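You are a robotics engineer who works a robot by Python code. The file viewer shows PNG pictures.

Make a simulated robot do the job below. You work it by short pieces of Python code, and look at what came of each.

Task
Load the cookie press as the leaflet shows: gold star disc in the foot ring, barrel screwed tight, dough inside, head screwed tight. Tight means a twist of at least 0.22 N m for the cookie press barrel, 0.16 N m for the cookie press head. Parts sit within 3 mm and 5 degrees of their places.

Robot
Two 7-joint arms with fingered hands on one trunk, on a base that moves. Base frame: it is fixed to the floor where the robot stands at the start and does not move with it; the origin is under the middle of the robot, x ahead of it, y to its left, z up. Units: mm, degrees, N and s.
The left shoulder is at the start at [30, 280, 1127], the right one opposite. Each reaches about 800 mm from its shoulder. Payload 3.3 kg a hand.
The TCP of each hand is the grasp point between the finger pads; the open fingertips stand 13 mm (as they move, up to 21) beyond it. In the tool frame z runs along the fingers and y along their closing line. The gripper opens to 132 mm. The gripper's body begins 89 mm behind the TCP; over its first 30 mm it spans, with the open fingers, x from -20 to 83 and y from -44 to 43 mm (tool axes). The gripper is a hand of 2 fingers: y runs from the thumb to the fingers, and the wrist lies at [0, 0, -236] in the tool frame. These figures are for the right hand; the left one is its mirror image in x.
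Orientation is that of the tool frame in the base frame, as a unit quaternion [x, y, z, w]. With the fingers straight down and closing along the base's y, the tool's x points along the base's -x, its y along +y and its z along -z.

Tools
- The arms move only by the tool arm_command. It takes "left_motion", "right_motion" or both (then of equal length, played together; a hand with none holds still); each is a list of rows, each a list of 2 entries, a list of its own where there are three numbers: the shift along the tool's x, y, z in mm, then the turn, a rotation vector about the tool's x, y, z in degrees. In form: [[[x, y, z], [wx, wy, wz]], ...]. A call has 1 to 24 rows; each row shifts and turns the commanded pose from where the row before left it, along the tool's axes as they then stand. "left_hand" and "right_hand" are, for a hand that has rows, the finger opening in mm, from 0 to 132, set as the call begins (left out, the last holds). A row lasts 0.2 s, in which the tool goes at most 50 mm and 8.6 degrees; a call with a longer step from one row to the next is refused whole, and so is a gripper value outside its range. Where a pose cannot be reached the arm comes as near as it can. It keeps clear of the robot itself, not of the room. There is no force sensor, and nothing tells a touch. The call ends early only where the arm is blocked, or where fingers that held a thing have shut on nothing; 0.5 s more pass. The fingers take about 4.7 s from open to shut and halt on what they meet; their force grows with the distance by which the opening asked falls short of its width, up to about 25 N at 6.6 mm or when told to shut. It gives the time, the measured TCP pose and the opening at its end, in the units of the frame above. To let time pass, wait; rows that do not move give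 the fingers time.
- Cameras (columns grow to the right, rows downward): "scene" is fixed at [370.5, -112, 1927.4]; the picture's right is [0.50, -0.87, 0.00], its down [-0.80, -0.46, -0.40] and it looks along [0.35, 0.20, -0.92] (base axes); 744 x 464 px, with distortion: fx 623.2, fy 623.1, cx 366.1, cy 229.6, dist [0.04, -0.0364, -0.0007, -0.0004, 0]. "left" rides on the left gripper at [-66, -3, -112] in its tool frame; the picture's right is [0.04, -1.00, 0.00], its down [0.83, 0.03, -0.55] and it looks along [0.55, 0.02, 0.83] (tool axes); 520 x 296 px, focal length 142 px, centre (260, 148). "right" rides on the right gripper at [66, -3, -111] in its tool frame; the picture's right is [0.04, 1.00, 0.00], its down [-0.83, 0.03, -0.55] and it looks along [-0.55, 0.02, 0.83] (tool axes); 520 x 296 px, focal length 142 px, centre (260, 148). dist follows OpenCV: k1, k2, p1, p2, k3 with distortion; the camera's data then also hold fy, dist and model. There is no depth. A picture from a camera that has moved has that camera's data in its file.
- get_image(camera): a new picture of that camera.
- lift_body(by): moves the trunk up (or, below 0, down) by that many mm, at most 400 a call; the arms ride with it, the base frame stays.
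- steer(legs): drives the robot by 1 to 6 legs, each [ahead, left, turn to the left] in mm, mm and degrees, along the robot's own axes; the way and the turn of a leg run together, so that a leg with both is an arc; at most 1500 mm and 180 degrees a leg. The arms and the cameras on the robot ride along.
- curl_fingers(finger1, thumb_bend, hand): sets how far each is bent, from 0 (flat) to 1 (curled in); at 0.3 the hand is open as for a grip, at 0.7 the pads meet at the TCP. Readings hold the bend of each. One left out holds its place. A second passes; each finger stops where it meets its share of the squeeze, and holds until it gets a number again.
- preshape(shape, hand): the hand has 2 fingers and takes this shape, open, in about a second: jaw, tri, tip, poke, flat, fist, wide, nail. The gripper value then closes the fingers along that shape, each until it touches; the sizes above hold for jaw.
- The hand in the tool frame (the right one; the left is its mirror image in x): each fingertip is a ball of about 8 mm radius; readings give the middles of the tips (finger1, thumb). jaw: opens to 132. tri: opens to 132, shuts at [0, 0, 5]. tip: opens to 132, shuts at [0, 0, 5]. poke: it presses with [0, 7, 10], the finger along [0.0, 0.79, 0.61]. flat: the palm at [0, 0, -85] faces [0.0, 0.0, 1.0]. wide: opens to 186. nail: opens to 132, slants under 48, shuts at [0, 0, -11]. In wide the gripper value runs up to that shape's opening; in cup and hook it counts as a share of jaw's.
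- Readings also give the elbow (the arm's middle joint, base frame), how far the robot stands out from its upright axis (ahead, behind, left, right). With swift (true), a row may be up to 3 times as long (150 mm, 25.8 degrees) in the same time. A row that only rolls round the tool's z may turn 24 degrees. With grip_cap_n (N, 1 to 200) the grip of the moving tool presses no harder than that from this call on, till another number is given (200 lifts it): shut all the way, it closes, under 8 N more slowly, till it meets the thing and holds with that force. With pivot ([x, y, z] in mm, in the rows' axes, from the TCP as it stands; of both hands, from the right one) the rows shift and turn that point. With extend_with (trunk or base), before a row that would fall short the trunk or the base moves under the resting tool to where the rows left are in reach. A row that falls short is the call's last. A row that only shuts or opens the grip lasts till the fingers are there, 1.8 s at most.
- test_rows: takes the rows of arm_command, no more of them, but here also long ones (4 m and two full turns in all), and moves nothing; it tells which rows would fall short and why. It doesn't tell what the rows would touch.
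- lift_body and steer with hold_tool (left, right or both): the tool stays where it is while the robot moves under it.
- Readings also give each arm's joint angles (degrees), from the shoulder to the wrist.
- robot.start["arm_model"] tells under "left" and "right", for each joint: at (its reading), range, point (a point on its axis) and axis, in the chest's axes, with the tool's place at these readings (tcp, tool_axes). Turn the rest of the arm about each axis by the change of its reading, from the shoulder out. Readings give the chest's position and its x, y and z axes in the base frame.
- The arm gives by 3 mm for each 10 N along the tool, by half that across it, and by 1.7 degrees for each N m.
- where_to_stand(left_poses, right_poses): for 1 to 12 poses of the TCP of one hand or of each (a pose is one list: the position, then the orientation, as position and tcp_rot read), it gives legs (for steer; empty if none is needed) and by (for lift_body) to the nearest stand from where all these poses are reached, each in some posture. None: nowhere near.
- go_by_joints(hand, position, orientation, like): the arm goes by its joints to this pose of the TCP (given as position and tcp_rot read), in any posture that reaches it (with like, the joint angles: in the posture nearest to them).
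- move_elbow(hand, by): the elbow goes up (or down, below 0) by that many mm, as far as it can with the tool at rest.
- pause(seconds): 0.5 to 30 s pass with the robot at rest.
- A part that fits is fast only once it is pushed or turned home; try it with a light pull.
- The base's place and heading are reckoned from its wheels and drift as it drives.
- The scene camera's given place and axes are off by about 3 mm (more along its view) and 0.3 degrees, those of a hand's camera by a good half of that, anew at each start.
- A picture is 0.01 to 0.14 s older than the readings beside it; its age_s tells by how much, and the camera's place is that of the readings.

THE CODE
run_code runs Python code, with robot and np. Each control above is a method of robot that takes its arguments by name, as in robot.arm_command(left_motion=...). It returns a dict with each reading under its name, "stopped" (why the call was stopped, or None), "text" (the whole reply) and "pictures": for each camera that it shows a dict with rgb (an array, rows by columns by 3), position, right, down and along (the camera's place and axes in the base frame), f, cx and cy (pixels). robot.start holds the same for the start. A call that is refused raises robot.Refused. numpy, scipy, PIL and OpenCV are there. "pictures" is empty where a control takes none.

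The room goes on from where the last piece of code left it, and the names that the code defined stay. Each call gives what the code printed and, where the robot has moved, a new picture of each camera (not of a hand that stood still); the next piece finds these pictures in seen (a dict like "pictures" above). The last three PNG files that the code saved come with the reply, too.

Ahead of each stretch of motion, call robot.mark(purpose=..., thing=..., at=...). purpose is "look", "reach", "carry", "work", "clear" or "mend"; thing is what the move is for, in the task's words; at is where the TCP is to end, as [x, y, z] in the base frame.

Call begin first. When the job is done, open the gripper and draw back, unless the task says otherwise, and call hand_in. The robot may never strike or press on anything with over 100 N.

Request:
begin()

```text
The code runs in /workdir/runs/start0.
time_s: 0.0
left_position: [448.4, 349.0, 1058.7]
left_tcp_rot: [0.0, 1.0, 0.0, -0.001]
left_opening: 132.0
left_shape: jaw
left_bend: [0.3, 0.3]
left_fingertips: [[-0.5, 74.2, 5.2], [0.0, -75.3, 4.6]]
left_joint angles: [143.1, 19.2, -143.6, 67.9, -83.7, 54.1, -151.6]
left_elbow: [228.3, 361.4, 1326.4]
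right_position: [338.4, -77.3, 1115.3]
right_tcp_rot: [0.0, 1.0, -0.001, -0.001]
right_opening: 131.9
right_shape: jaw
right_bend: [0.3, 0.3]
right_fingertips: [[-0.2, 74.2, 5.0], [0.7, -74.4, 4.8]]
right_joint angles: [152.1, -2.5, -110.6, 79.2, -83.8, 62.0, 73.5]
right_elbow: [189.5, -242.2, 1371.6]
trunk travel left (down, up): [-409.0, 352.0]
robot x, y, heading: [-2.8, 0.4, 0.0]
stands out: [539.0, 280.0, 435.0, 336.0]
chest position: [14.1, 1.4, 1128.0]
chest axes: [[0.9987, -0.0001, -0.0518], [0.0, 1.0, -0.0011], [0.0518, 0.0011, 0.9987]]
at 0 s; pictures: scene, right, left
```

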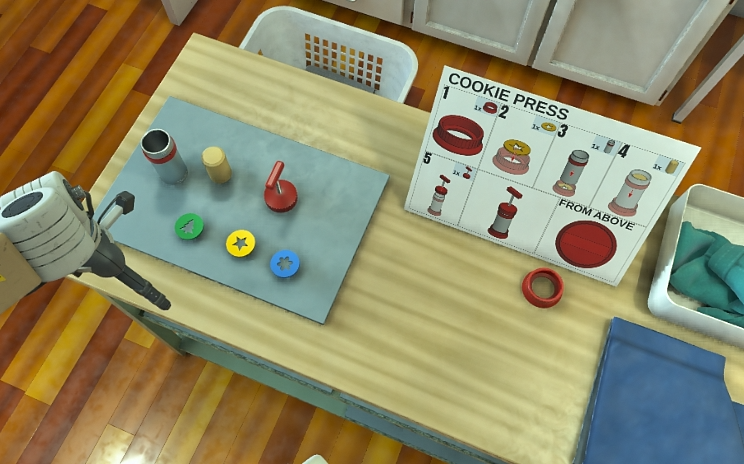

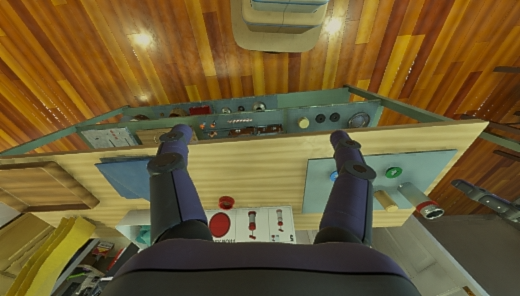

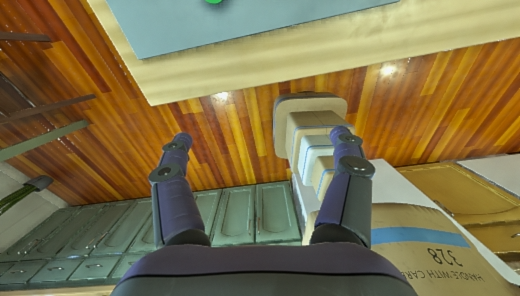

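```python
from PIL import Image
import cv2
S=robot.start
print(S.keys())
for k,v in S.items():
    if k not in('pictures',): print(k, v)
for c,p in S['pictures'].items():
    print(c,{k:v for k,v in p.items() if k!='rgb'})
def crop(p,box,s,name):
    im=Image.fromarray(p['rgb'] if isinstance(p,dict) else p).crop(box)
    im=im.resize((int(im.width*s),int(im.height*s)),Image.BICUBIC); im.save(name)
sc=S['pictures']['scene']
crop(sc,(400,55,710,320),4.5,'a.png')
crop(sc,(120,110,330,300),6,'b.png')
crop(S['pictures']['right'],(190,130,470,250),5,'c.png')
```

```text
dict_keys(['stopped', 'text', 'time_s', 'left_position', 'left_tcp_rot', 'left_opening', 'left_shape', 'left_bend', 'left_fingertips', 'left_joint angles', 'left_elbow', 'right_position', 'right_tcp_rot', 'right_opening', 'right_shape', 'right_bend', 'right_fingertips', 'right_joint angles', 'right_elbow', 'trunk travel left (down, up)', 'robot x, y, heading', 'stands out', 'chest position', 'chest axes', 'pictures', 'arm_model'])
stopped None
text time_s: 0.0
left_position: [448.4, 349.0, 1058.7]
left_tcp_rot: [0.0, 1.0, 0.0, -0.001]
left_opening: 132.0
left_shape: jaw
left_bend: [0.3, 0.3]
left_fingertips: [[-0.5, 74.2, 5.2], [0.0, -75.3, 4.6]]
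left_joint angles: [143.1, 19.2, -143.6, 67.9, -83.7, 54.1, -151.6]
left_elbow: [228.3, 361.4, 1326.4]
right_position: [338.4, -77.3, 1115.3]
right_tcp_rot: [0.0, 1.0, -0.001, -0.001]
right_opening: 131.9
right_shape: jaw
right_bend: [0.3, 0.3]
right_fingertips: [[-0.2, 74.2, 5.0], [0.7, -74.4, 4.8]]
right_joint angles: [152.1, -2.5, -110.6, 79.2, -83.8, 62.0, 73.5]
right_elbow: [189.5, -242.2, 1371.6]
trunk travel left (down, up): [-409.0, 352.0]
robot x, y, heading: [-2.8, 0.4, 0.0]
stands out: [539.0, 280.0, 435.0, 336.0]
chest position: [14.1, 1.4, 1128.0]
chest axes: [[0.9987, -0.0001, -0.0518], [0.0, 1.0, -0.0011], [0.0518, 0.0011, 0.9987]]
time_s 0.0
left_position [448.4, 349.0, 1058.7]
left_tcp_rot [0.0, 1.0, 0.0, -0.001]
left_opening 132.0
left_shape jaw
left_bend [0.3, 0.3]
left_fingertips [[-0.5, 74.2, 5.2], [0.0, -75.3, 4.6]]
left_joint angles [143.1, 19.2, -143.6, 67.9, -83.7, 54.1, -151.6]
left_elbow [228.3, 361.4, 1326.4]
right_position [338.4, -77.3, 1115.3]
right_tcp_rot [0.0, 1.0, -0.001, -0.001]
right_opening 131.9
right_shape jaw
right_bend [0.3, 0.3]
right_fingertips [[-0.2, 74.2, 5.0], [0.7, -74.4, 4.8]]
right_joint angles [152.1, -2.5, -110.6, 79.2, -83.8, 62.0, 73.5]
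right_elbow [189.5, -242.2, 1371.6]
trunk travel left (down, up) [-409.0, 352.0]
robot x, y, heading [-2.8, 0.4, 0.0]
stands out [539.0, 280.0, 435.0, 336.0]
chest position [14.1, 1.4, 1128.0]
chest axes [[0.9987, -0.0001, -0.0518], [0.0, 1.0, -0.0011], [0.0518, 0.0011, 0.9987]]
arm_model {'left': {'at': [143.12, 19.2, -143.63, 67.85, -83.69, 54.08, -151.6], 'range': [[-66.0, 170.0], [-23.0, 147.0], [-147.0, 147.0], [2.0, 144.0], [-84.0, 84.0], [-115.0, 115.0], [-172.0, 172.0]], 'point': [[15.7, 212.9, 1.0], [15.7, 279.0, 1.1], [65.0, 307.6, 67.3], [201.5, 358.7, 212.6], [390.1, 295.1, 232.9], [419.6, 345.6, 193.0], [422.5, 345.7, 138.1]], 'axis': [[0.0001, -1.0, -0.0011], [-0.8022, -0.0007, 0.5971], [-0.5639, -0.328, -0.7579], [0.3175, 0.7611, -0.5656], [-0.2348, -0.5148, -0.8245], [-0.8783, 0.4758, -0.0469], [-0.0542, -0.0016, 0.9985]], 'slides': [False, False, False, False, False, False, False], 'tcp': [432.4, 345.9, -43.0], 'tool_axes': [[-0.9985, 0.0002, -0.0542], [0.0001, 1.0, 0.0016], [0.0542, 0.0016, -0.9985]]}, 'right': {'at': [152.06, -2.54, -110.64, 79.17, -83.82, 62.04, 73.55], 'range': [[-66.0, 170.0], [-23.0, 147.0], [-147.0, 147.0], [2.0, 144.0], [-84.0, 84.0], [-115.0, 115.0], [-172.0, 172.0]], 'point': [[15.8, -215.4, 0.6], [15.8, -281.5, 0.5], [56.4, -277.7, 77.8], [159.4, -242.4, 252.4], [245.0, -62.7, 272.1], [306.6, -80.4, 242.2], [309.6, -80.3, 187.3]], 'axis': [[0.0001, -1.0, -0.0011], [0.8852, 0.0006, -0.4652], [0.4647, 0.0433, 0.8844], [-0.8357, 0.3517, 0.4219], [0.4014, -0.1332, 0.9062], [0.2828, 0.9591, 0.0157], [0.0538, 0.0005, -0.9985]], 'slides': [False, False, False, False, False, False, False], 'tcp': [319.4, -80.2, 6.2], 'tool_axes': [[-0.9985, 0.0, -0.0538], [0.0, 1.0, 0.0005], [0.0538, 0.0005, -0.9985]]}}
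scene {'position': array([ 370.5, -112. , 1927.4]), 'right': array([ 0.4967, -0.8679,  0.    ]), 'down': array([-0.796 , -0.4555, -0.3985]), 'along': array([ 0.3459,  0.1979, -0.9172]), 'f': 623.2, 'cx': 366.1, 'cy': 229.6, 'fy': 623.1, 'dist': array([ 0.04  , -0.0364, -0.0007, -0.0004,  0.    ]), 'model': 'radial', 'age_s': 0.092}
right {'position': array([ 270.9,  -80.9, 1227.2]), 'right': array([-0.0418,  0.9992, -0.002 ]), 'down': array([0.8328, 0.0359, 0.5523]), 'along': array([ 0.5519,  0.0214, -0.8336]), 'f': 141.5, 'cx': 260.0, 'cy': 148.0, 'age_s': 0.098}
left {'position': array([ 513.6,  344.5, 1170.2]), 'right': array([-3.930e-02, -9.993e-01,  4.000e-04]), 'down': array([-0.8326,  0.033 ,  0.553 ]), 'along': array([-0.5525,  0.0214, -0.8332]), 'f': 141.5, 'cx': 260.0, 'cy': 148.0, 'age_s': 0.086}
at 0 s; pictures: a.png, b.png, c.png
```

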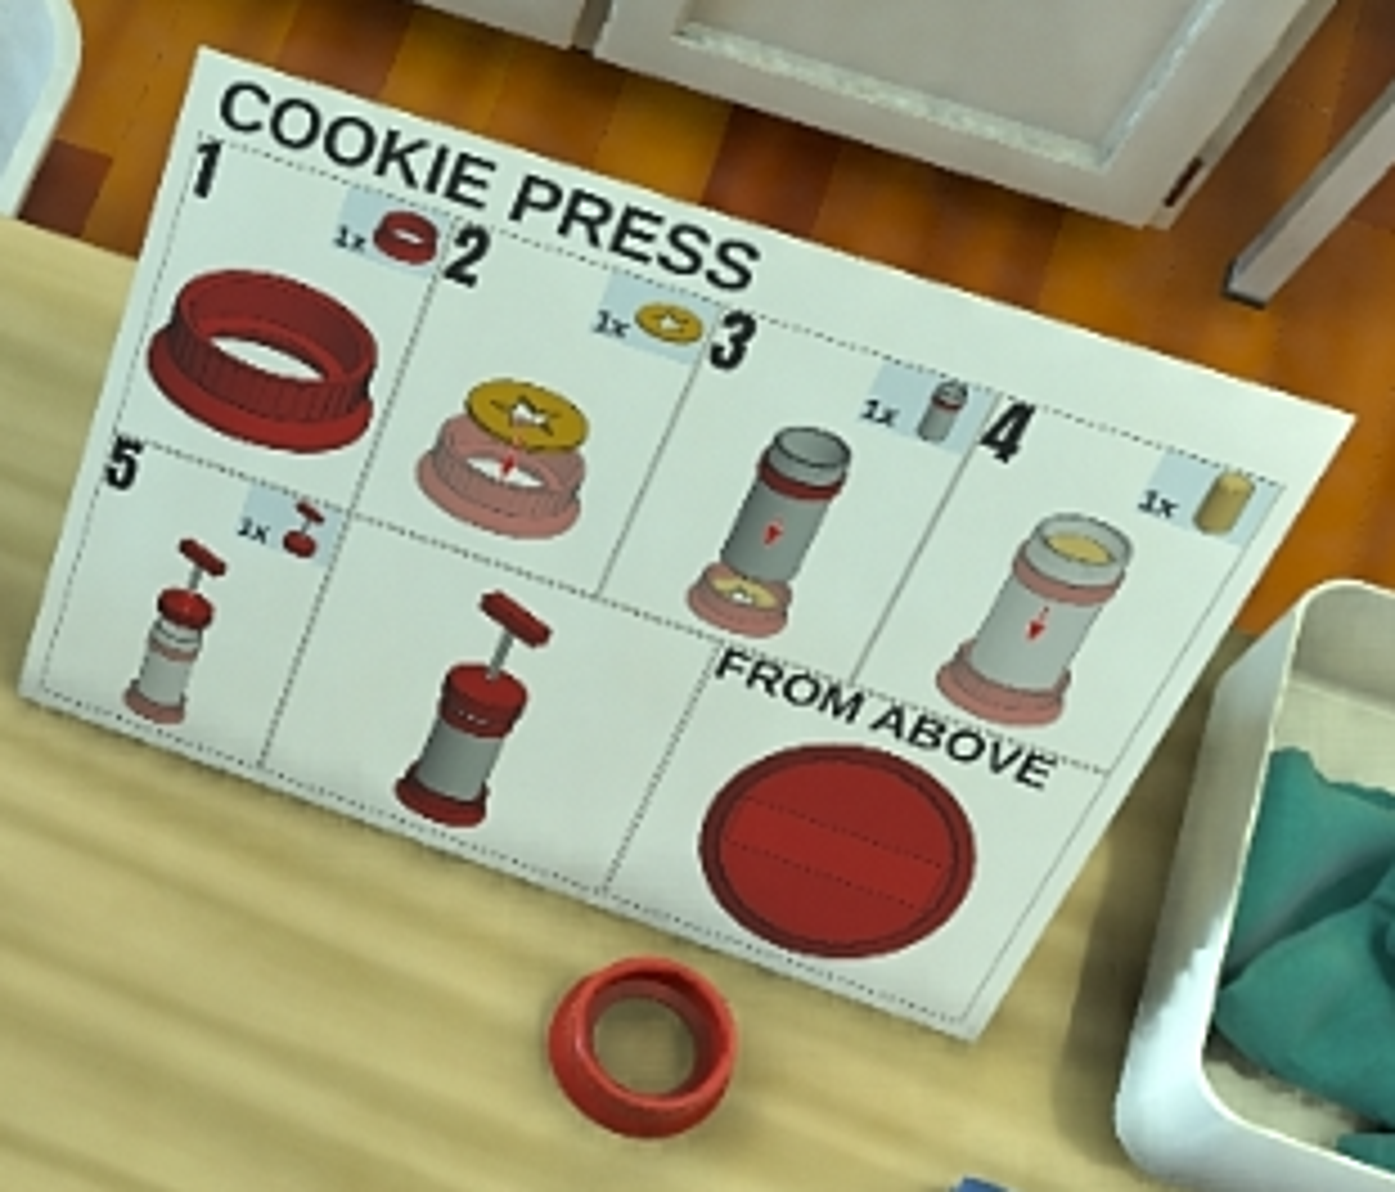

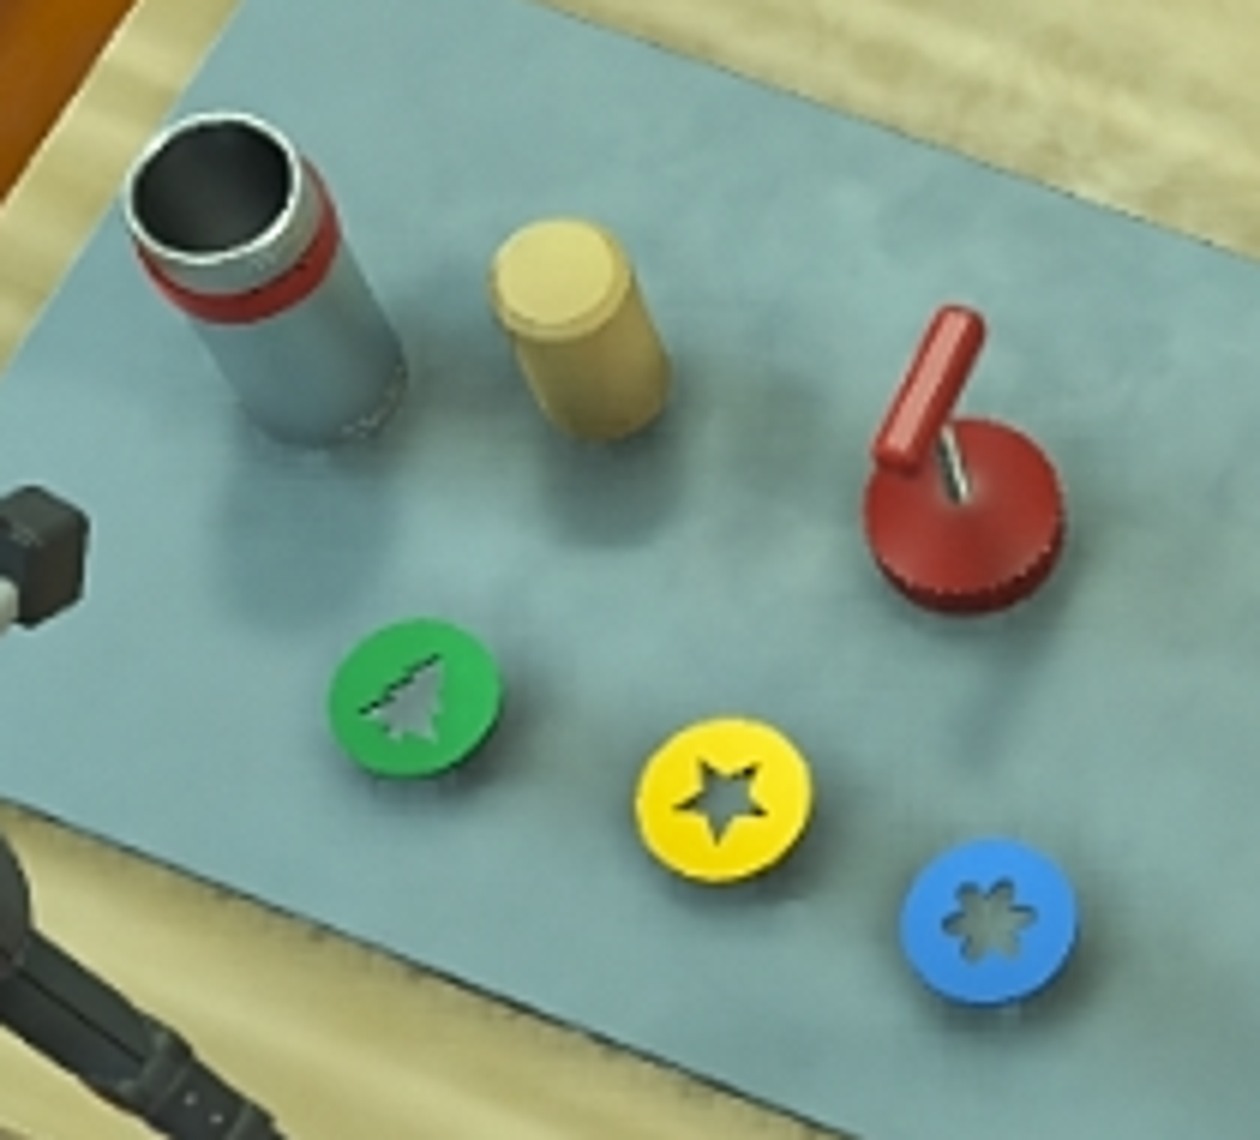

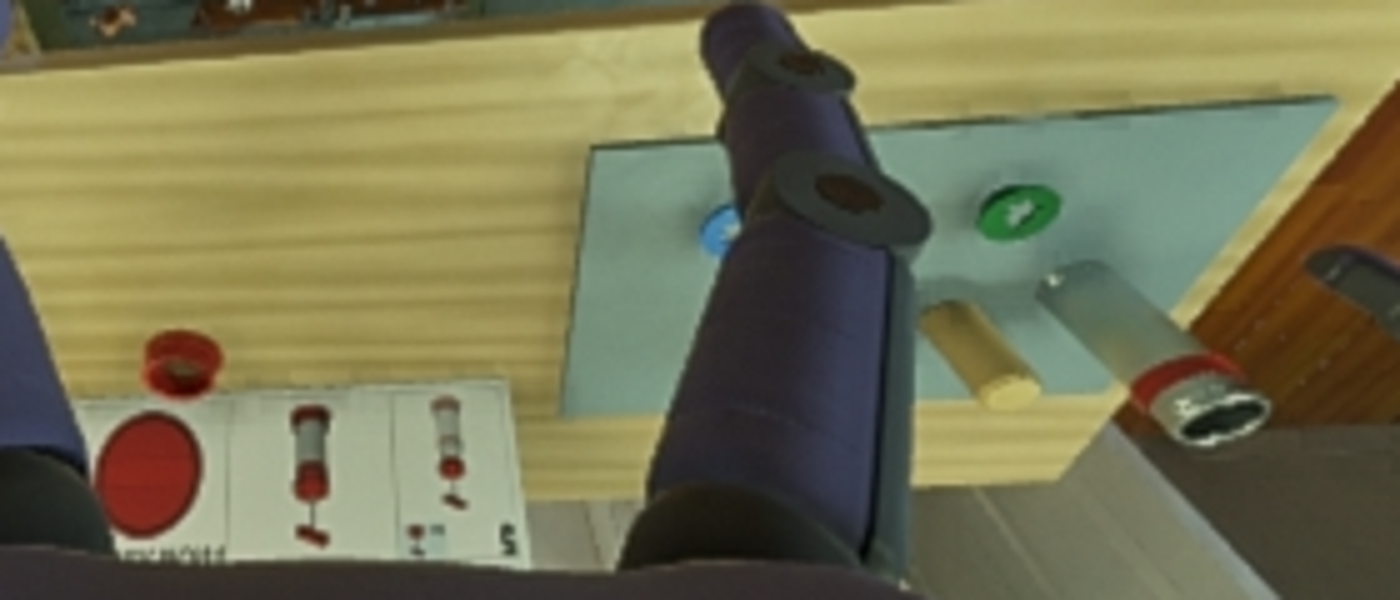

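```python
from scipy.spatial.transform import Rotation as Rot
def ray(p,u,v):
    if 'dist' in p:
        K=np.array([[p['f'],0,p['cx']],[0,p.get('fy',p['f']),p['cy']],[0,0,1]])
        x,y=cv2.undistortPoints(np.array([[[u,v]]],float),K,np.array(p['dist']))[0,0]
    else: x,y=(u-p['cx'])/p['f'],(v-p['cy'])/p['f']
    d=x*np.array(p['right'])+y*np.array(p['down'])+np.array(p['along'])
    return np.array(p['position'],float),d/np.linalg.norm(d)
def onz(p,u,v,z):
    o,d=ray(p,u,v); return o+d*(z-o[2])/d[2]
def proj(p,X):
    X=np.atleast_2d(X)-p['position']
    x=X@p['right']/(X@p['along']); y=X@p['down']/(X@p['along'])
    if 'dist' in p:
        k1,k2,p1,p2,k3=p['dist']; r2=x*x+y*y; k=1+k1*r2+k2*r2*r2
        x,y=x*k+2*p1*x*y+p2*(r2+2*x*x), y*k+p1*(r2+2*y*y)+2*p2*x*y
    return np.stack([p['cx']+p['f']*x,p['cy']+p.get('fy',p['f'])*y],1)
def tri(*obs):
    A=np.zeros((3,3));b=np.zeros(3);rs=[]
    for p,u,v in obs:
        o,d=ray(p,u,v);M=np.eye(3)-np.outer(d,d);A+=M;b+=M@o;rs.append((o,M))
    X=np.linalg.solve(A,b); return X.round(1),[round(np.linalg.norm(M@(X-o)),1) for o,M in rs]
R0=S['pictures']['right'];L0=S['pictures']['left']
print('mat near right',tri((sc,323.5,323),(R0,190+591/5-.5,130+148/5-.5)))
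print('mat far right',tri((sc,389,175),(R0,190+560/5-.5,130+415/5-.5)))
print('green',tri((sc,120+415/6-.5,110+697/6-.5),(R0,190+1018/5-.5,130+211/5-.5)))
print('barrel top',tri((sc,120+213/6-.5,110+187/6-.5),(R0,190+1222/5-.5,130+418/5-.5)))
print('dough top',tri((sc,120+557/6-.5,110+272/6-.5),(R0,190+1010/5-.5,130+393/5-.5)))
print('ring top',tri((sc,400+650/4.5-.5,55+1032/4.5-.5),(R0,190+181/5-.5,130+375/5-.5)))
crop(L0,(90,0,410,120),4,'a.png')
crop(sc,(165,200,310,290),9,'b.png')
crop(sc,(510,255,575,320),16,'c.png')
```

```text
mat near right (array([589.8, 106.7, 810.4]), [np.float64(2.9), np.float64(2.9)])
mat far right (array([914.8, 148.6, 819.5]), [np.float64(2.1), np.float64(2.1)])
green (array([617.4, 424.6, 836.1]), [np.float64(4.8), np.float64(4.8)])
barrel top (array([698.7, 523.3, 947.4]), [np.float64(5.0), np.float64(5.0)])
dough top (array([744.8, 441.2, 900.1]), [np.float64(3.8), np.float64(3.8)])
ring top (array([ 853.1, -214.8,  828.6]), [np.float64(0.5), np.float64(0.5)])
at 0 s; pictures: a.png, b.png, c.png
```

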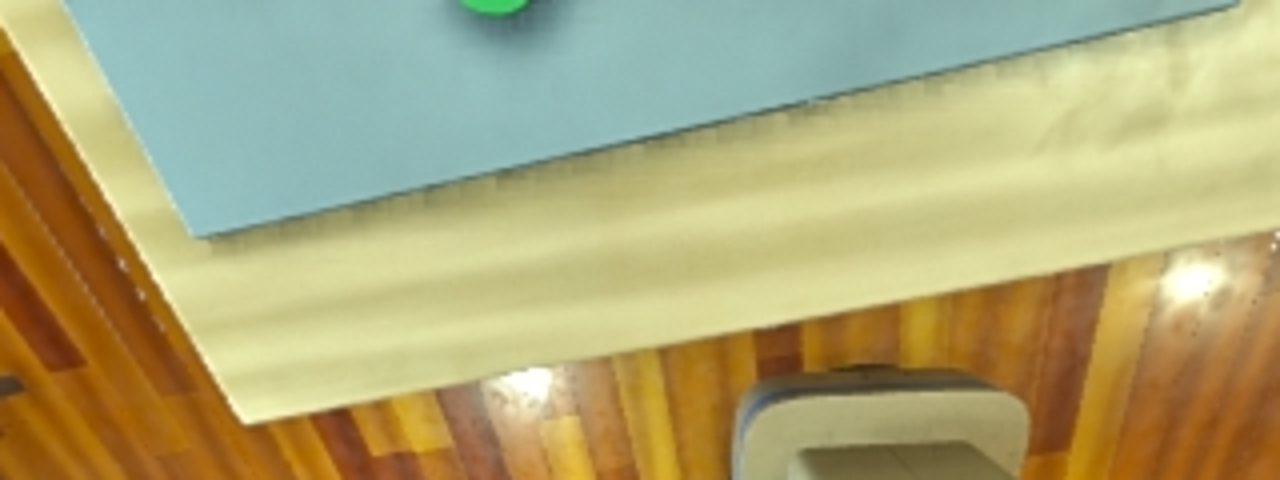

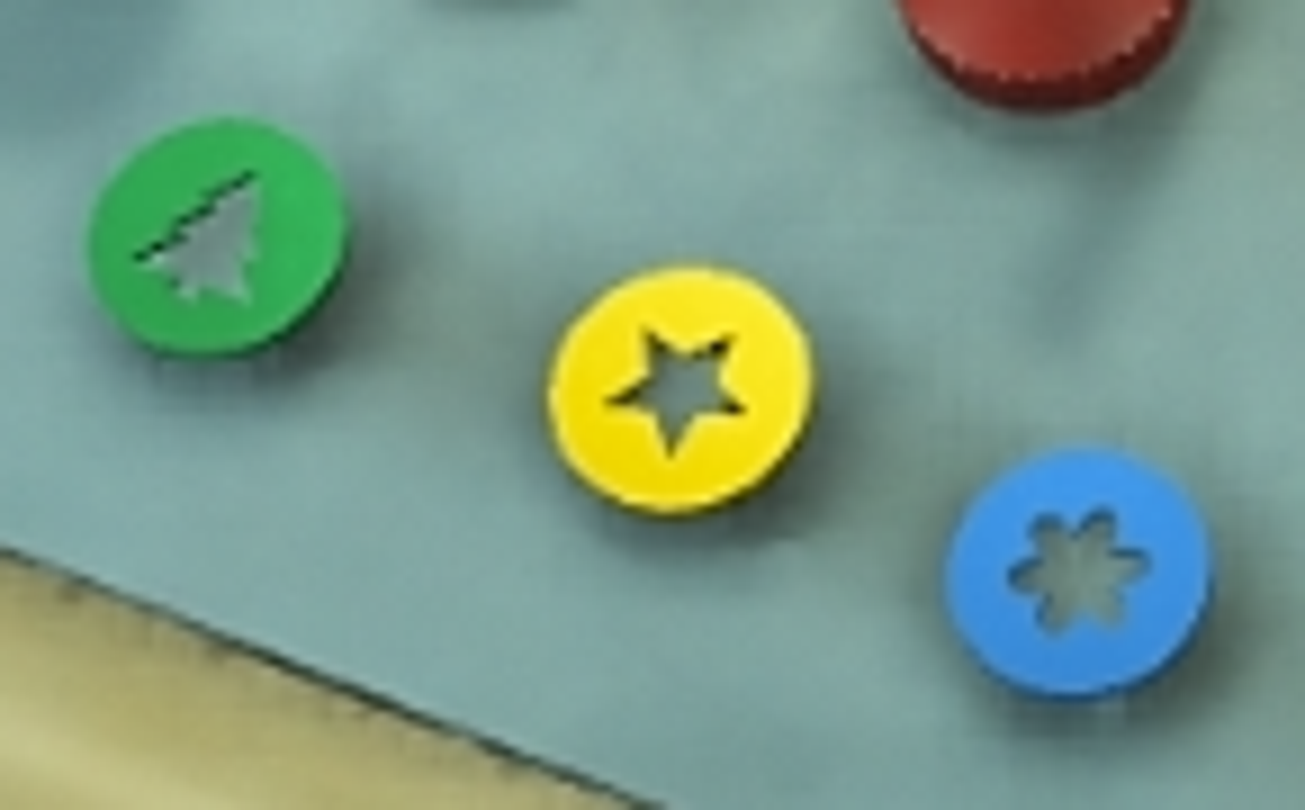

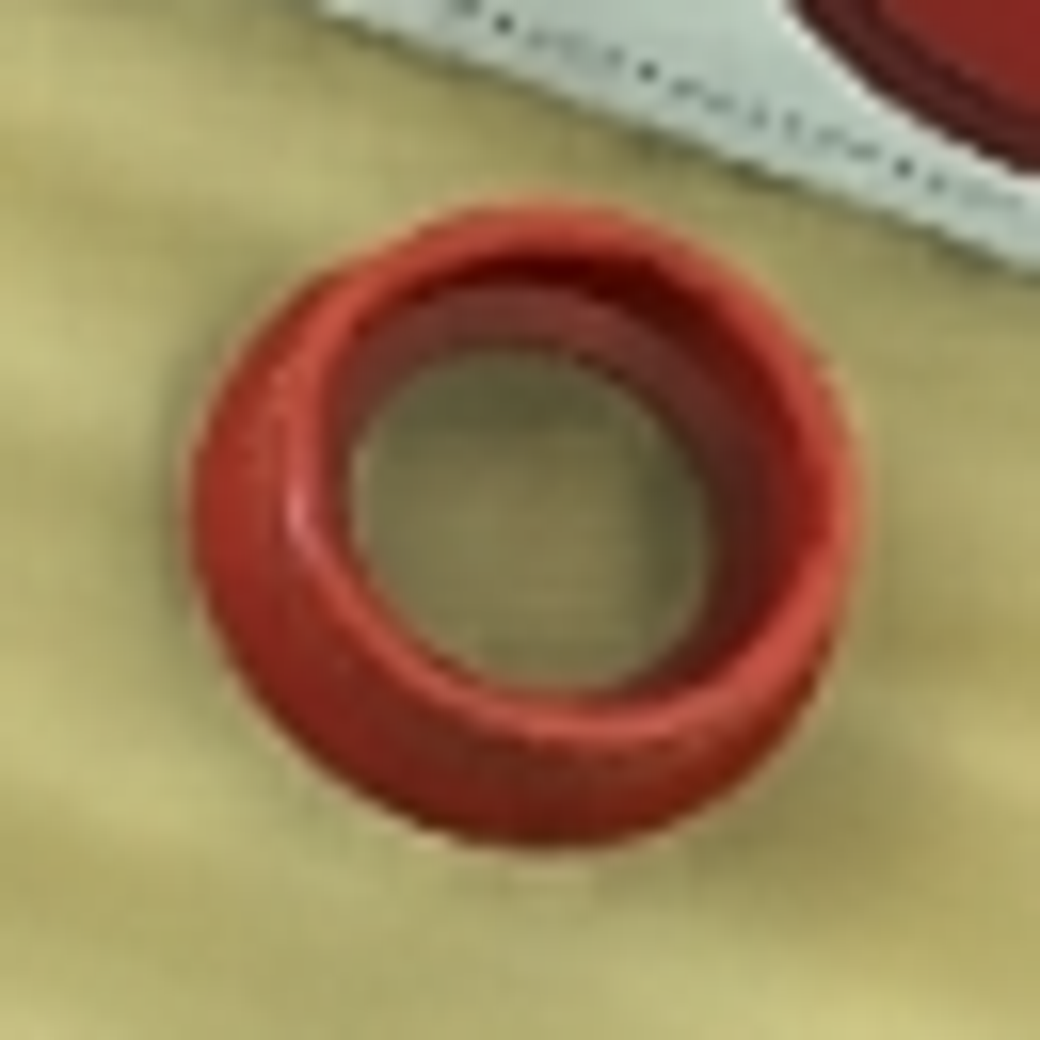

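```python
np.set_printoptions(precision=1,suppress=True)
print('mat near right',tri((sc,323.5,323),(L0,90+1238/4-.5,4/4-.5)))
print('mat near left',tri((R0,190+1338/5-.5,130+98/5-.5),(L0,90+195/4-.5,238/4-.5)))
print('table near left',tri((R0,488,121),(L0,90+245/4-.5,424/4-.5)))
zt=810
for n,uv in dict(tfl=(194,33),tn1=(70,279),tn2=(300,378),tn3=(500,460),leafL=(404,208),leafR=(616,286),bluecorner=(614,317),blue2=(575,462),matfl=(169,96),tub=(649,310)).items(): print(n,onz(sc,*uv,zt))
for n,uv in dict(tl=(151,106),t2=(410,57)).items(): print(n,onz(L0,*uv,zt))
for z in (900,950,1000,1020,1050): print(z,onz(sc,444,65,z),onz(sc,701,147,z))
crop(R0,(200,0,400,150),6,'a.png')
crop(L0,(250,70,400,230),6,'b.png')
crop(R0,(0,70,520,190),3,'c.png')
```

```text
mat near right (array([584.6, 100.9, 825.8]), [np.float64(3.2), np.float64(3.2)])
mat near left (array([513. , 596.5, 826.8]), [np.float64(2.5), np.float64(2.5)])
table near left (array([414.6, 624.9, 815.5]), [np.float64(2.9), np.float64(2.9)])
tfl [1017.9  704.1  810. ]
tn1 [428.2 560.8 810. ]
tn2 [485.5  88.4 810. ]
tn3 [ 537.7 -275.   810. ]
leafL [869.8  87.  810. ]
leafR [ 924.2 -334.1  810. ]
bluecorner [ 865.9 -352.2  810. ]
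blue2 [ 597.5 -384.7  810. ]
matfl [853.  650.5 810. ]
tub [ 910.3 -402.9  810. ]
tl [414.3 626.6 810. ]
t2 [495.8  23.5 810. ]
900 [1151.3  153.2  900. ] [1219.9 -355.4  900. ]
950 [1113.3  140.2  950. ] [1178.6 -343.5  950. ]
1000 [1075.3  127.3 1000. ] [1137.3 -331.7 1000. ]
1020 [1060.1  122.2 1020. ] [1120.7 -327.  1020. ]
1050 [1037.3  114.4 1050. ] [1095.9 -319.9 1050. ]
at 0 s; pictures: a.png, b.png, c.png
```

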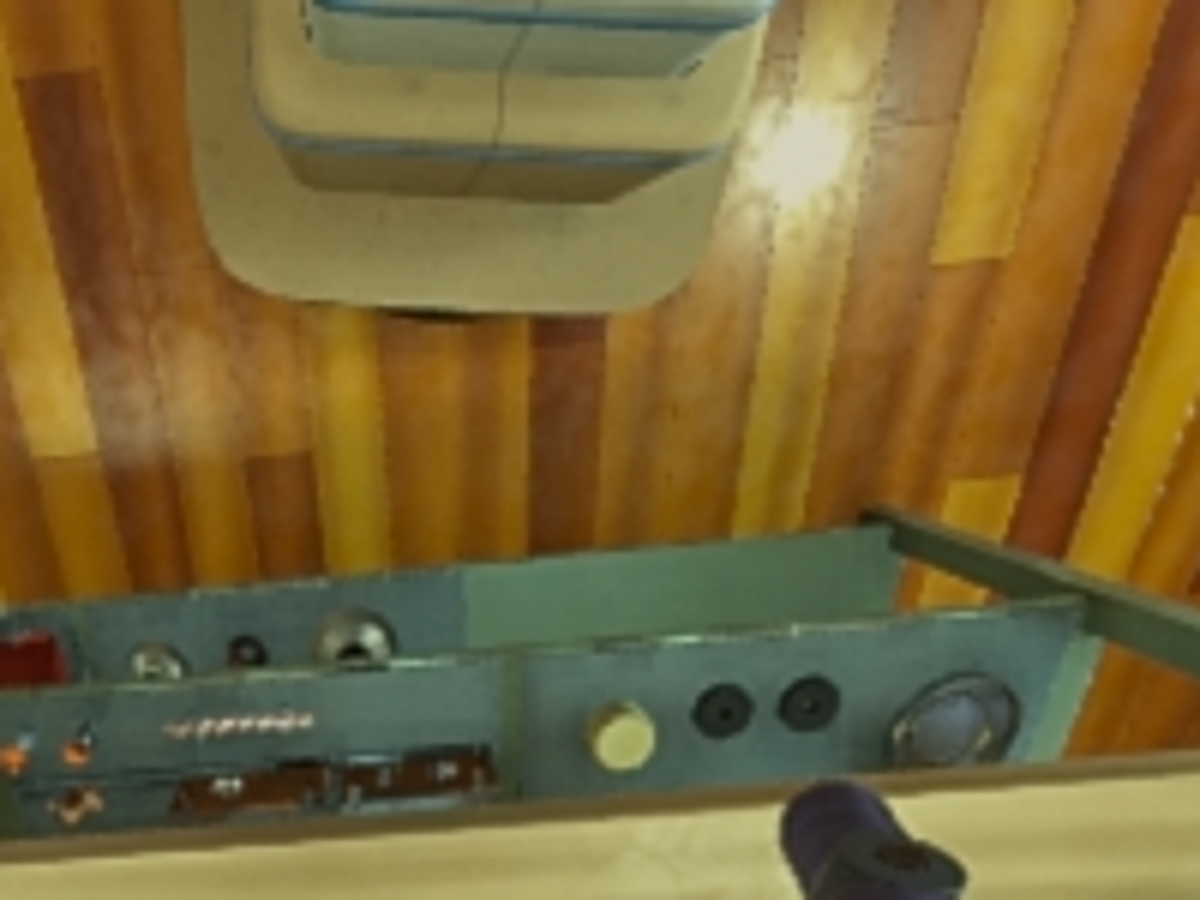

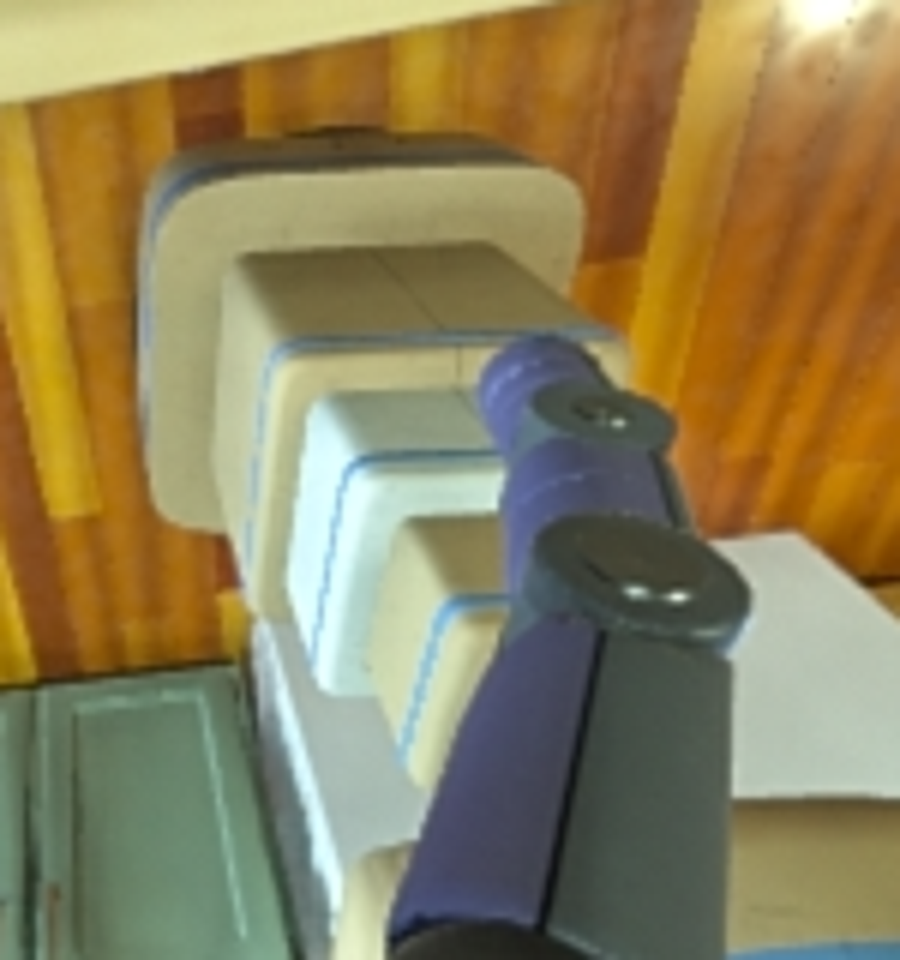

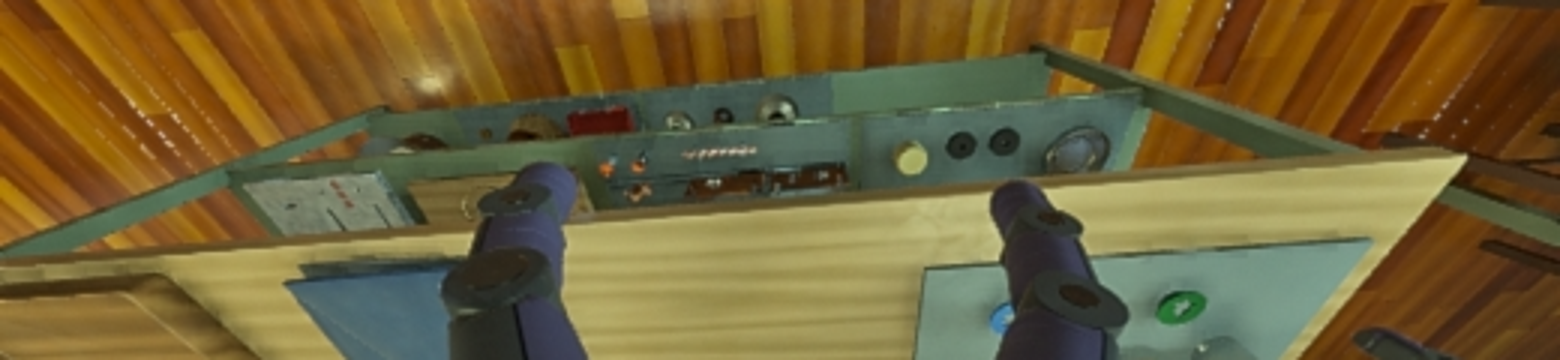

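```python
print('leg foot',onz(R0,200+868/6,512/6,0), onz(R0,380/3,70+106/3,0))
for z in (0,100,200,300): print(z,'base front',onz(R0,200+550/6,313/6,z),onz(L0,250+350/6,70+165/6,z),'bump',onz(R0,200+430/6,322/6,z),onz(L0,250+345/6,70+127/6,z))
for z in (100,200,300,400,500): print(z,'shelf',onz(R0,200+600/6,550/6,z),onz(R0,200+600/6,642/6,z))
AM=S['arm_model']
def fk(side,q,full=False):
    m=AM[side];R=np.eye(3);t=np.zeros(3);pts=[]
    for i in range(7):
        a=np.array(m['axis'][i]);a=a/np.linalg.norm(a);p=np.array(m['point'][i])
        pts.append(R@p+t)
        Ri=Rot.from_rotvec(a*np.radians(q[i]-m['at'][i])).as_matrix()
        t=t+R@(p-Ri@p);R=R@Ri
    P=R@np.array(m['tcp'])+t;A=R@np.array(m['tool_axes']).T
    return (P,A,np.array(pts)) if full else (P,A)
for s in('left','right'):
    P,A,pts=fk(s,[0,0,0,0,0,0,0],True);print(s,P,A.round(2),pts)
down=[0,1,0,0]
for n,p in dict(ring=[853,-215,830],ringhi=[853,-215,1050]).items():
    print(n,robot.where_to_stand(left_poses=[p+down])['text'])
    print(n,robot.where_to_stand(right_poses=[p+down])['text'])
```

```text
leg foot [450.6 605.1   0. ] [  689.1 -1225.4     0. ]
0 base front [249.1 143.3   0. ] [208.4 -32.2   0. ] bump [264.    0.6   0. ] [257.1 -18.5   0. ]
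100 base front [250.9 125.  100. ] [234.4  -0.  100. ] bump [264.6  -6.  100. ] [279.   12.5 100. ]
200 base front [252.6 106.8 200. ] [260.5  32.2 200. ] bump [265.1 -12.7 200. ] [300.9  43.6 200. ]
300 base front [254.4  88.5 300. ] [286.6  64.4 300. ] bump [265.7 -19.3 300. ] [322.9  74.6 300. ]
100 shelf [493.9 228.8 100. ] [609.6 251.8 100. ]
200 shelf [474.1 201.3 200. ] [579.6 222.3 200. ]
300 shelf [454.3 173.8 300. ] [549.5 192.8 300. ]
400 shelf [434.6 146.3 400. ] [519.5 163.3 400. ]
500 shelf [414.8 118.9 500. ] [489.4 133.7 500. ]
left [  18.5  279.5 -795.4] [[-0.  1.  0.]
 [ 1.  0.  0.]
 [ 0.  0. -1.]] [[  15.7  212.9    1. ]
 [  15.7  279.     1. ]
 [  16.   279.   -86.3]
 [  45.   279.2 -290.1]
 [  17.5  279.4 -488.2]
 [  17.7  279.5 -559. ]
 [  17.9  279.4 -614. ]]
right [  18.9 -280.7 -795.7] [[-0.  1.  0.]
 [ 1.  0.  0.]
 [ 0.  0. -1.]] [[  15.8 -215.4    0.6]
 [  15.8 -281.5    0.6]
 [  16.1 -281.4  -86.8]
 [  45.2 -281.2 -290.5]
 [  17.7 -281.  -488.7]
 [  18.  -280.9 -559.4]
 [  18.2 -280.9 -614.4]]
ring legs: [[225.0, -75.0, 0.0], [0.0, 0.0, -60.0]]
by: 0.0
ring legs: [[225.0, 0.0, 0.0], [0.0, 0.0, 30.0]]
by: -100.0
ringhi legs: [[225.0, -150.0, 0.0], [0.0, 0.0, -60.0]]
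by: 0.0
ringhi legs: [[225.0, 0.0, 0.0], [0.0, 0.0, 60.0]]
by: 0.0
at 0 s; pictures: scene
```

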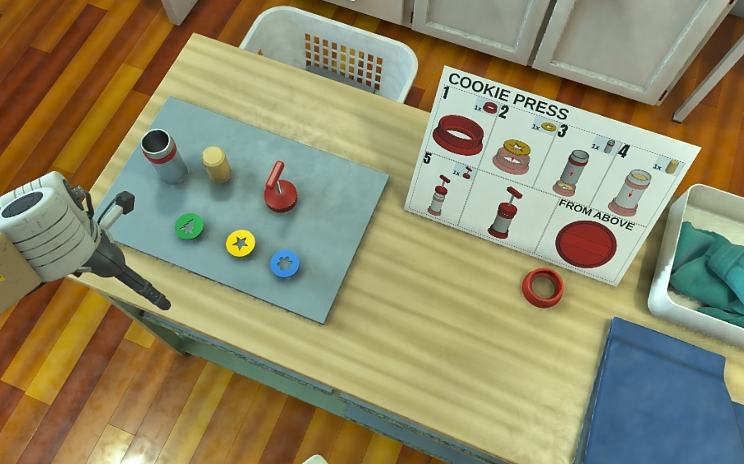

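```python
from PIL import ImageDraw
from scipy.optimize import least_squares
from scipy.ndimage import map_coordinates
def circ(c,r,n=90,R=np.eye(3)):
    a=np.linspace(0,2*np.pi,n);return np.array(c)+np.stack([r*np.cos(a),r*np.sin(a),0*a],1)@R.T
def overlay(p,box,s,curves,name):
    im=Image.fromarray(p['rgb']).crop(box);im=im.resize((int(im.width*s),int(im.height*s)),Image.BICUBIC);d=ImageDraw.Draw(im)
    for i,c in enumerate(curves):
        uv=(proj(p,c)+.5-np.array(box[:2]))*s
        col=['cyan','magenta','lime','blue','white','orange'][i%6]
        for u,v in uv: d.ellipse([u-1.2,v-1.2,u+1.2,v+1.2],fill=col)
    im.save(name)
def avg(cam,n=6):
    ps=[robot.get_image(camera=cam)['pictures'][cam] for i in range(n)]
    p=dict(ps[-1]);p['rgb']=np.mean([q['rgb'] for q in ps],0).round().astype(np.uint8);return p
def fitc(P):
    P=np.array(P);A=np.c_[2*P[:,:2],np.ones(len(P))];x=np.linalg.lstsq(A,(P[:,:2]**2).sum(1),rcond=None)[0]
    return np.array([x[0],x[1],np.sqrt(x[2]+x[0]**2+x[1]**2)])
def cz(p,box,s,pts,z): return fitc([onz(p,box[0]+u/s-.5,box[1]+v/s-.5,z) for u,v in pts])
b=(120,110)
for z in(930,940,950):print('barrel top',z,cz(sc,b,6,[(125,195),(160,128),(225,111),(285,135),(303,180),(270,243),(205,265),(148,243)],z))
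print('barrel bot',cz(sc,b,6,[(248,405),(275,435),(320,447),(370,432),(400,398),(407,365)],818))
for z in(890,900,910):print('dough top',z,cz(sc,b,6,[(490,285),(515,235),(565,217),(615,235),(634,280),(605,330),(555,342),(510,325)],z))
print('dough bot',cz(sc,b,6,[(545,410),(570,433),(605,440),(645,423),(665,395),(669,370)],818))
for z in(835,845):print('cap top',z,cz(sc,b,6,[(865,510),(880,555),(950,592),(1020,572),(1062,500),(1035,440),(975,418)],z))
print('cap bot',cz(sc,b,6,[(885,580),(920,607),(965,614),(1020,597),(1055,560),(1066,520)],818))
for z in(890,900,910,920,930):print('handle',z,onz(sc,120+965/6-.5,110+315/6-.5,z),onz(sc,120+893/6-.5,110+460/6-.5,z))
for z in(820,830,840):print('star',z,cz(sc,(165,200),9,[(548,400),(590,302),(690,265),(780,298),(814,380),(770,475),(670,513),(585,480)],z))
for z in(830,840):print('ring top',z,cz(sc,(510,255),16,[(283,450),(350,275),(550,200),(770,300),(860,500),(790,665),(590,742),(370,640)],z),cz(sc,(510,255),16,[(325,440),(380,305),(550,250),(740,330),(820,500),(760,645),(590,705),(400,620)],z))
print('ring flange',cz(sc,(510,255),16,[(188,520),(240,355),(320,275),(240,690),(380,810),(540,855),(720,800),(820,680)],817))
print([onz(R0,200+u/6,v/6,170)[:2] for u,v in [(185,20),(190,150),(215,255),(260,292),(310,303),(600,315),(660,300),(700,255),(725,160)]])
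print(robot.test_rows(left_motion=[[[-250,0,170],[0,0,0]]])['text'])
```

```text
barrel top 930 [708.6 531.   27.4]
barrel top 940 [705.2 524.6  27.2]
barrel top 950 [701.8 518.1  26.9]
barrel bot [706.  525.7  26.8]
dough top 890 [749.6 440.6  22.8]
dough top 900 [746.  435.3  22.6]
dough top 910 [742.3 429.9  22.4]
dough bot [750.3 443.9  21.5]
cap top 835 [765.8 308.3  32. ]
cap top 845 [762.2 304.4  31.7]
cap bot [766.  309.9  32.9]
handle 890 [802.4 323.  890. ] [747.8 314.4 890. ]
handle 900 [798.2 318.8 900. ] [744.1 310.2 900. ]
handle 910 [794.  314.6 910. ] [740.5 306.1 910. ]
handle 920 [789.9 310.4 920. ] [736.9 302.  920. ]
handle 930 [785.7 306.2 930. ] [733.2 297.9 930. ]
star 820 [644.8 323.   28.4]
star 830 [642.3 319.1  28.2]
star 840 [639.8 315.1  27.9]
ring top 830 [ 853.9 -216.    32.8] [ 853.2 -216.4   28. ]
ring top 840 [ 849.5 -215.1   32.5] [ 848.8 -215.4   27.7]
ring flange [ 847.8 -214.9   37.4]
[array([  50.9, -248.2]), array([ 139.2, -249.9]), array([ 218.4, -230.4]), array([ 246.8, -186.1]), array([ 253.9, -135. ]), array([251.6, 164. ]), array([236.5, 222.8]), array([198.1, 254. ]), array([125.3, 258.7])]
left hand would fall short: row 1 (row 1: joint 3, 5 at its end (1 is at the shoulder); short by 260.0 mm and 0.0 degrees; no clear posture reaches the last pose from here; it does with the base 200.0 mm ahead and 0.0 to the left; with extend_with the robot looks for a place from which the rows are in reach)
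left fingertips at the last pose, as now bent (base frame): [[696.0, 421.0, 885.0], [696.0, 272.0, 885.0]]
at 0 s; pictures: scene
```

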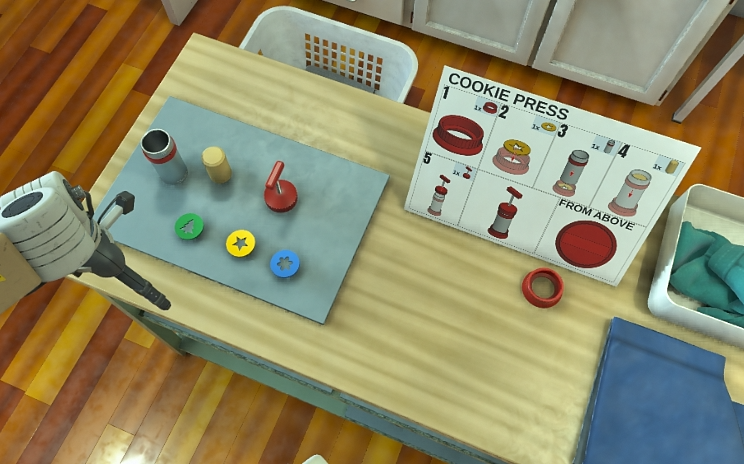

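```python
CH0=np.array(S['chest position'])-np.array([-2.8,.4,0]);CA0=np.array(S['chest axes']).T
def Rz(d): return Rot.from_euler('z',d,degrees=True).as_matrix()
def Ry(d): return Rot.from_euler('y',d,degrees=True).as_matrix()
RD=np.diag([-1.,1,-1])
def ori(yaw,tilt=0,roll=0): # fingers lean toward heading yaw by tilt
    return Rz(yaw)@Ry(-tilt)@RD@Rz(roll)
def ik(side,P,R,stand,q0,w=1e-2):
    x,y,h,dz=stand;C=np.array([x,y,dz])+Rz(h)@CH0;A=Rz(h)@CA0
    Pc=A.T@(np.array(P)-C);Rc=A.T@R
    lo,hi=np.array(AM[side]['range']).T
    def f(q):
        p,a=fk(side,q);return np.r_[p-Pc,np.degrees(Rot.from_matrix(a@Rc.T).as_rotvec())*4,w*(q-q0)]
    r=least_squares(f,np.clip(q0,lo+.1,hi-.1),bounds=(lo,hi),max_nfev=40)
    pts=fk(side,r.x,True)[2]@A.T+C
    return r.x,np.linalg.norm(r.fun[:6]),pts
TA=7.8
def uv(u,v,z=0): return Rz(TA)@np.array([u,v,z])
def touv(P): return Rz(-TA)@np.array(P)
for n,P in dict(barrel=[705.5,525,0],dough=[750,443,0],head=[766,309,0],star=[642,319,0],ring=[848,-215,0]).items():print(n,touv(P))
qL=np.array(S['left_joint angles']);qR=np.array(S['right_joint angles'])
for (u,v,h) in[(185,0,-15)]:
  for dz in (0,-80):
    st=(*uv(u,v)[:2],TA+h,dz);print(st)
    W=uv(630,-50);q=qL
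    for n,P in [('star',[642,319,900]),('star',[642,319,835]),('W',W+[0,0,900]),('W',W+[0,0,850]),('barrel',[705,525,1000]),('barrel',[705,525,920]),('W',W+[0,0,930]),('dough',[750,443,880]),('W',W+[0,0,1030]),('head',[766,309,910]),('head',[766,309,835]),('W',W+[0,0,1040])]:
        q,e,pts=ik('left',P,ori(0),st,q);print(n,np.array(P),q,round(e,1),pts[3])
    q=qR
    for n,P,R in [('ring',[848,-215,835],ori(0,45)),('ring',[848,-215,835],ori(0,60)),('ring',[848,-215,835],ori(0,75)),('W',W+[0,0,835],ori(60,75)),('W',W+[0,0,835],ori(90,75))]:
        q,e,pts=ik('right',P,R,st,q);print(n,np.array(P),q,round(e,1),pts[3],pts[5])
```

```text
barrel [770.2 424.4   0. ]
dough [803.2 337.1   0. ]
head [800.8 202.2   0. ]
star [679.4 228.9   0. ]
ring [ 811.  -328.1    0. ]
(np.float64(183.28835048721706), np.float64(25.10738090034631), -7.2, 0)
star [642 319 900] [ 130.2   37.6 -135.2   97.7  -66.1   25.9 -118.8] 0.0 [ 474.5  433.6 1259.8]
star [642 319 835] [ 121.1   38.  -136.3   97.5  -59.7   18.3 -117.4] 0.0 [ 491.8  433.7 1224.6]
W [631.  36. 900.] [ 119.4   -7.1 -121.3   70.4  -65.6   36.2  -94.8] 0.0 [ 503.5  206.4 1242.8]
W [631.  36. 850.] [ 113.    -7.2 -122.8   70.8  -62.3   30.3  -93.2] 0.0 [ 514.7  205.  1212.7]
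barrel [ 705  525 1000] [ 133.2   39.5 -147.    50.3  -83.8   37.7 -172. ] 28.9 [ 464.8  446.5 1262.2]
barrel [705 525 920] [ 121.1   39.8 -147.    45.2  -76.2   40.4 -172. ] 10.1 [ 487.8  444.8 1218. ]
W [631.  36. 930.] [ 116.8   -6.8 -109.3   62.4  -81.9   31.3 -105.4] 0.0 [ 506.   204.9 1236. ]
dough [750 443 880] [ 106.8   24.2 -147.    28.1  -73.6   50.4 -167.5] 5.1 [ 531.4  369.7 1170.9]
W [ 631.   36. 1030.] [ 132.3  -16.6 -127.    48.6  -84.    59.4 -117.8] 0.0 [ 456.8  166.9 1288.5]
head [766 309 910] [ 110.7    9.7 -147.    32.2  -73.4   54.1 -150.9] 4.0 [ 535.7  297.1 1194.5]
head [766 309 835] [ 101.    10.3 -143.2   28.9  -67.6   48.5 -148. ] 0.0 [ 542.7  297.4 1147.1]
W [ 631.   36. 1040.] [ 133.7  -18.7 -131.4   46.2  -84.    64.6 -120. ] 0.0 [ 450.3  159.  1290. ]
ring [ 848 -215  835] [ 100.     3.1 -137.2   54.8  -26.8   -6.3   58.2] 0.0 [ 470.8 -290.4 1144.3] [ 680.9 -215.1 1002. ]
ring [ 848 -215  835] [  98.1    6.9 -141.5   67.2  -13.4  -30.3   58.3] 0.0 [ 468.1 -311.  1133. ] [ 643.3 -215.1  953.1]
ring [ 848 -215  835] [  90.7    7.1 -147.    66.8    6.8  -47.9   49.3] 0.0 [ 465.5 -314.3 1094.1] [ 619.7 -215.1  896. ]
W [631.  36. 835.] [  88.4    9.8 -147.    92.2   43.7  -15.2   -2.4] 0.0 [ 460.9 -327.4 1082.3] [ 516.8 -161.8  896. ]
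W [631.  36. 835.] [  79.9    7.  -138.3   54.1   42.1   39.3    7.3] 0.0 [ 455.6 -308.8 1042.6] [ 631.  -192.4  896. ]
(np.float64(183.28835048721706), np.float64(25.10738090034631), -7.2, -80)
star [642 319 900] [ 139.6   34.3 -134.4   92.5  -74.8   36.5 -124.7] 0.0 [ 454.5  421.7 1218.3]
star [642 319 835] [ 131.8   37.4 -134.4   97.1  -68.2   27.6 -119.7] 0.0 [ 470.9  433.1 1186.1]
W [631.  36. 900.] [ 129.6   -9.9 -123.6   64.7  -69.8   49.5 -100.3] 0.0 [ 475.3  196.5 1205.2]
W [631.  36. 850.] [ 123.5   -7.7 -121.9   69.4  -66.6   40.9  -95.8] 0.0 [ 493.8  204.6 1180.9]
barrel [ 705  525 1000] [ 143.8   40.5 -147.    55.1  -84.    35.7 -171.2] 59.9 [ 435.5  454.4 1213.1]
barrel [705 525 920] [ 133.2   39.5 -147.    50.3  -83.8   37.7 -172. ] 28.9 [ 464.8  446.5 1182.2]
W [631.  36. 930.] [ 129.3  -13.4 -120.4   52.6  -84.    51.2 -114.1] 0.0 [ 469.2  179.4 1201.7]
dough [750 443 880] [ 117.9   24.6 -147.    32.2  -82.4   49.1 -172. ] 17.1 [ 517.9  373.1 1141.5]
W [ 631.   36. 1030.] [ 147.8  -18.3 -147.    55.1  -49.1   82.8  -95. ] 5.3 [ 411.1  171.7 1257.1]
head [766 309 910] [ 120.7   10.  -147.    35.6  -80.7   55.6 -155.2] 18.0 [ 519.9  300.4 1162.8]
head [766 309 835] [ 111.3    9.8 -147.    32.4  -73.9   54.2 -151.2] 4.6 [ 535.   297.3 1117.6]
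W [ 631.   36. 1040.] [ 149.   -17.9 -147.    55.3  -48.3   83.4  -94.3] 8.5 [ 407.3  174.2 1261.5]
ring [ 848 -215  835] [ 110.4    5.1 -133.9   60.4  -33.4   -2.1   59. ] 0.0 [ 461.7 -298.3 1118. ] [ 680.9 -215.1 1002. ]
ring [ 848 -215  835] [ 109.3   10.  -137.    75.6  -21.7  -27.5   60.4] 0.0 [ 458.4 -324.4 1110.8] [ 643.3 -215.1  953.1]
ring [ 848 -215  835] [ 105.4    8.6 -146.7   79.6   -3.7  -47.8   57.9] 0.0 [ 463.1 -321.5 1088.7] [ 619.7 -215.1  896.1]
W [631.  36. 835.] [ 103.5   11.3 -146.9  104.6   40.   -19.3    3.8] 0.0 [ 461.  -335.1 1078.5] [ 516.8 -161.8  896. ]
W [631.  36. 835.] [  95.3    9.3 -143.4   69.1   44.5   32.4   13.3] 0.0 [ 465.3 -323.9 1038.4] [ 631.  -192.4  896. ]
at 0 s; pictures: none, as the robot has not moved
```

```python
PL=np.array(S['left_position']);RL=Rot.from_quat(S['left_tcp_rot']).as_matrix()
cur=[circ(PL+RL@[0,0,z],r,60) for z,r in[(-138,40),(-160,40),(-200,40),(-236,40)]]
cur.append(np.array([PL+RL@np.array(p) for p in[[-66,-3,-112],[-83,-3,-112],[-83,-3,-97],[-83,-3,-119],[0,-75,5],[0,74,5],[0,0,-85]]]))
overlay(sc,(0,150,190,330),7,cur,'a.png')
crop(R0,(430,150,520,250),10,'b.png')
```

```text
at 0 s; pictures: a.png, b.png
```

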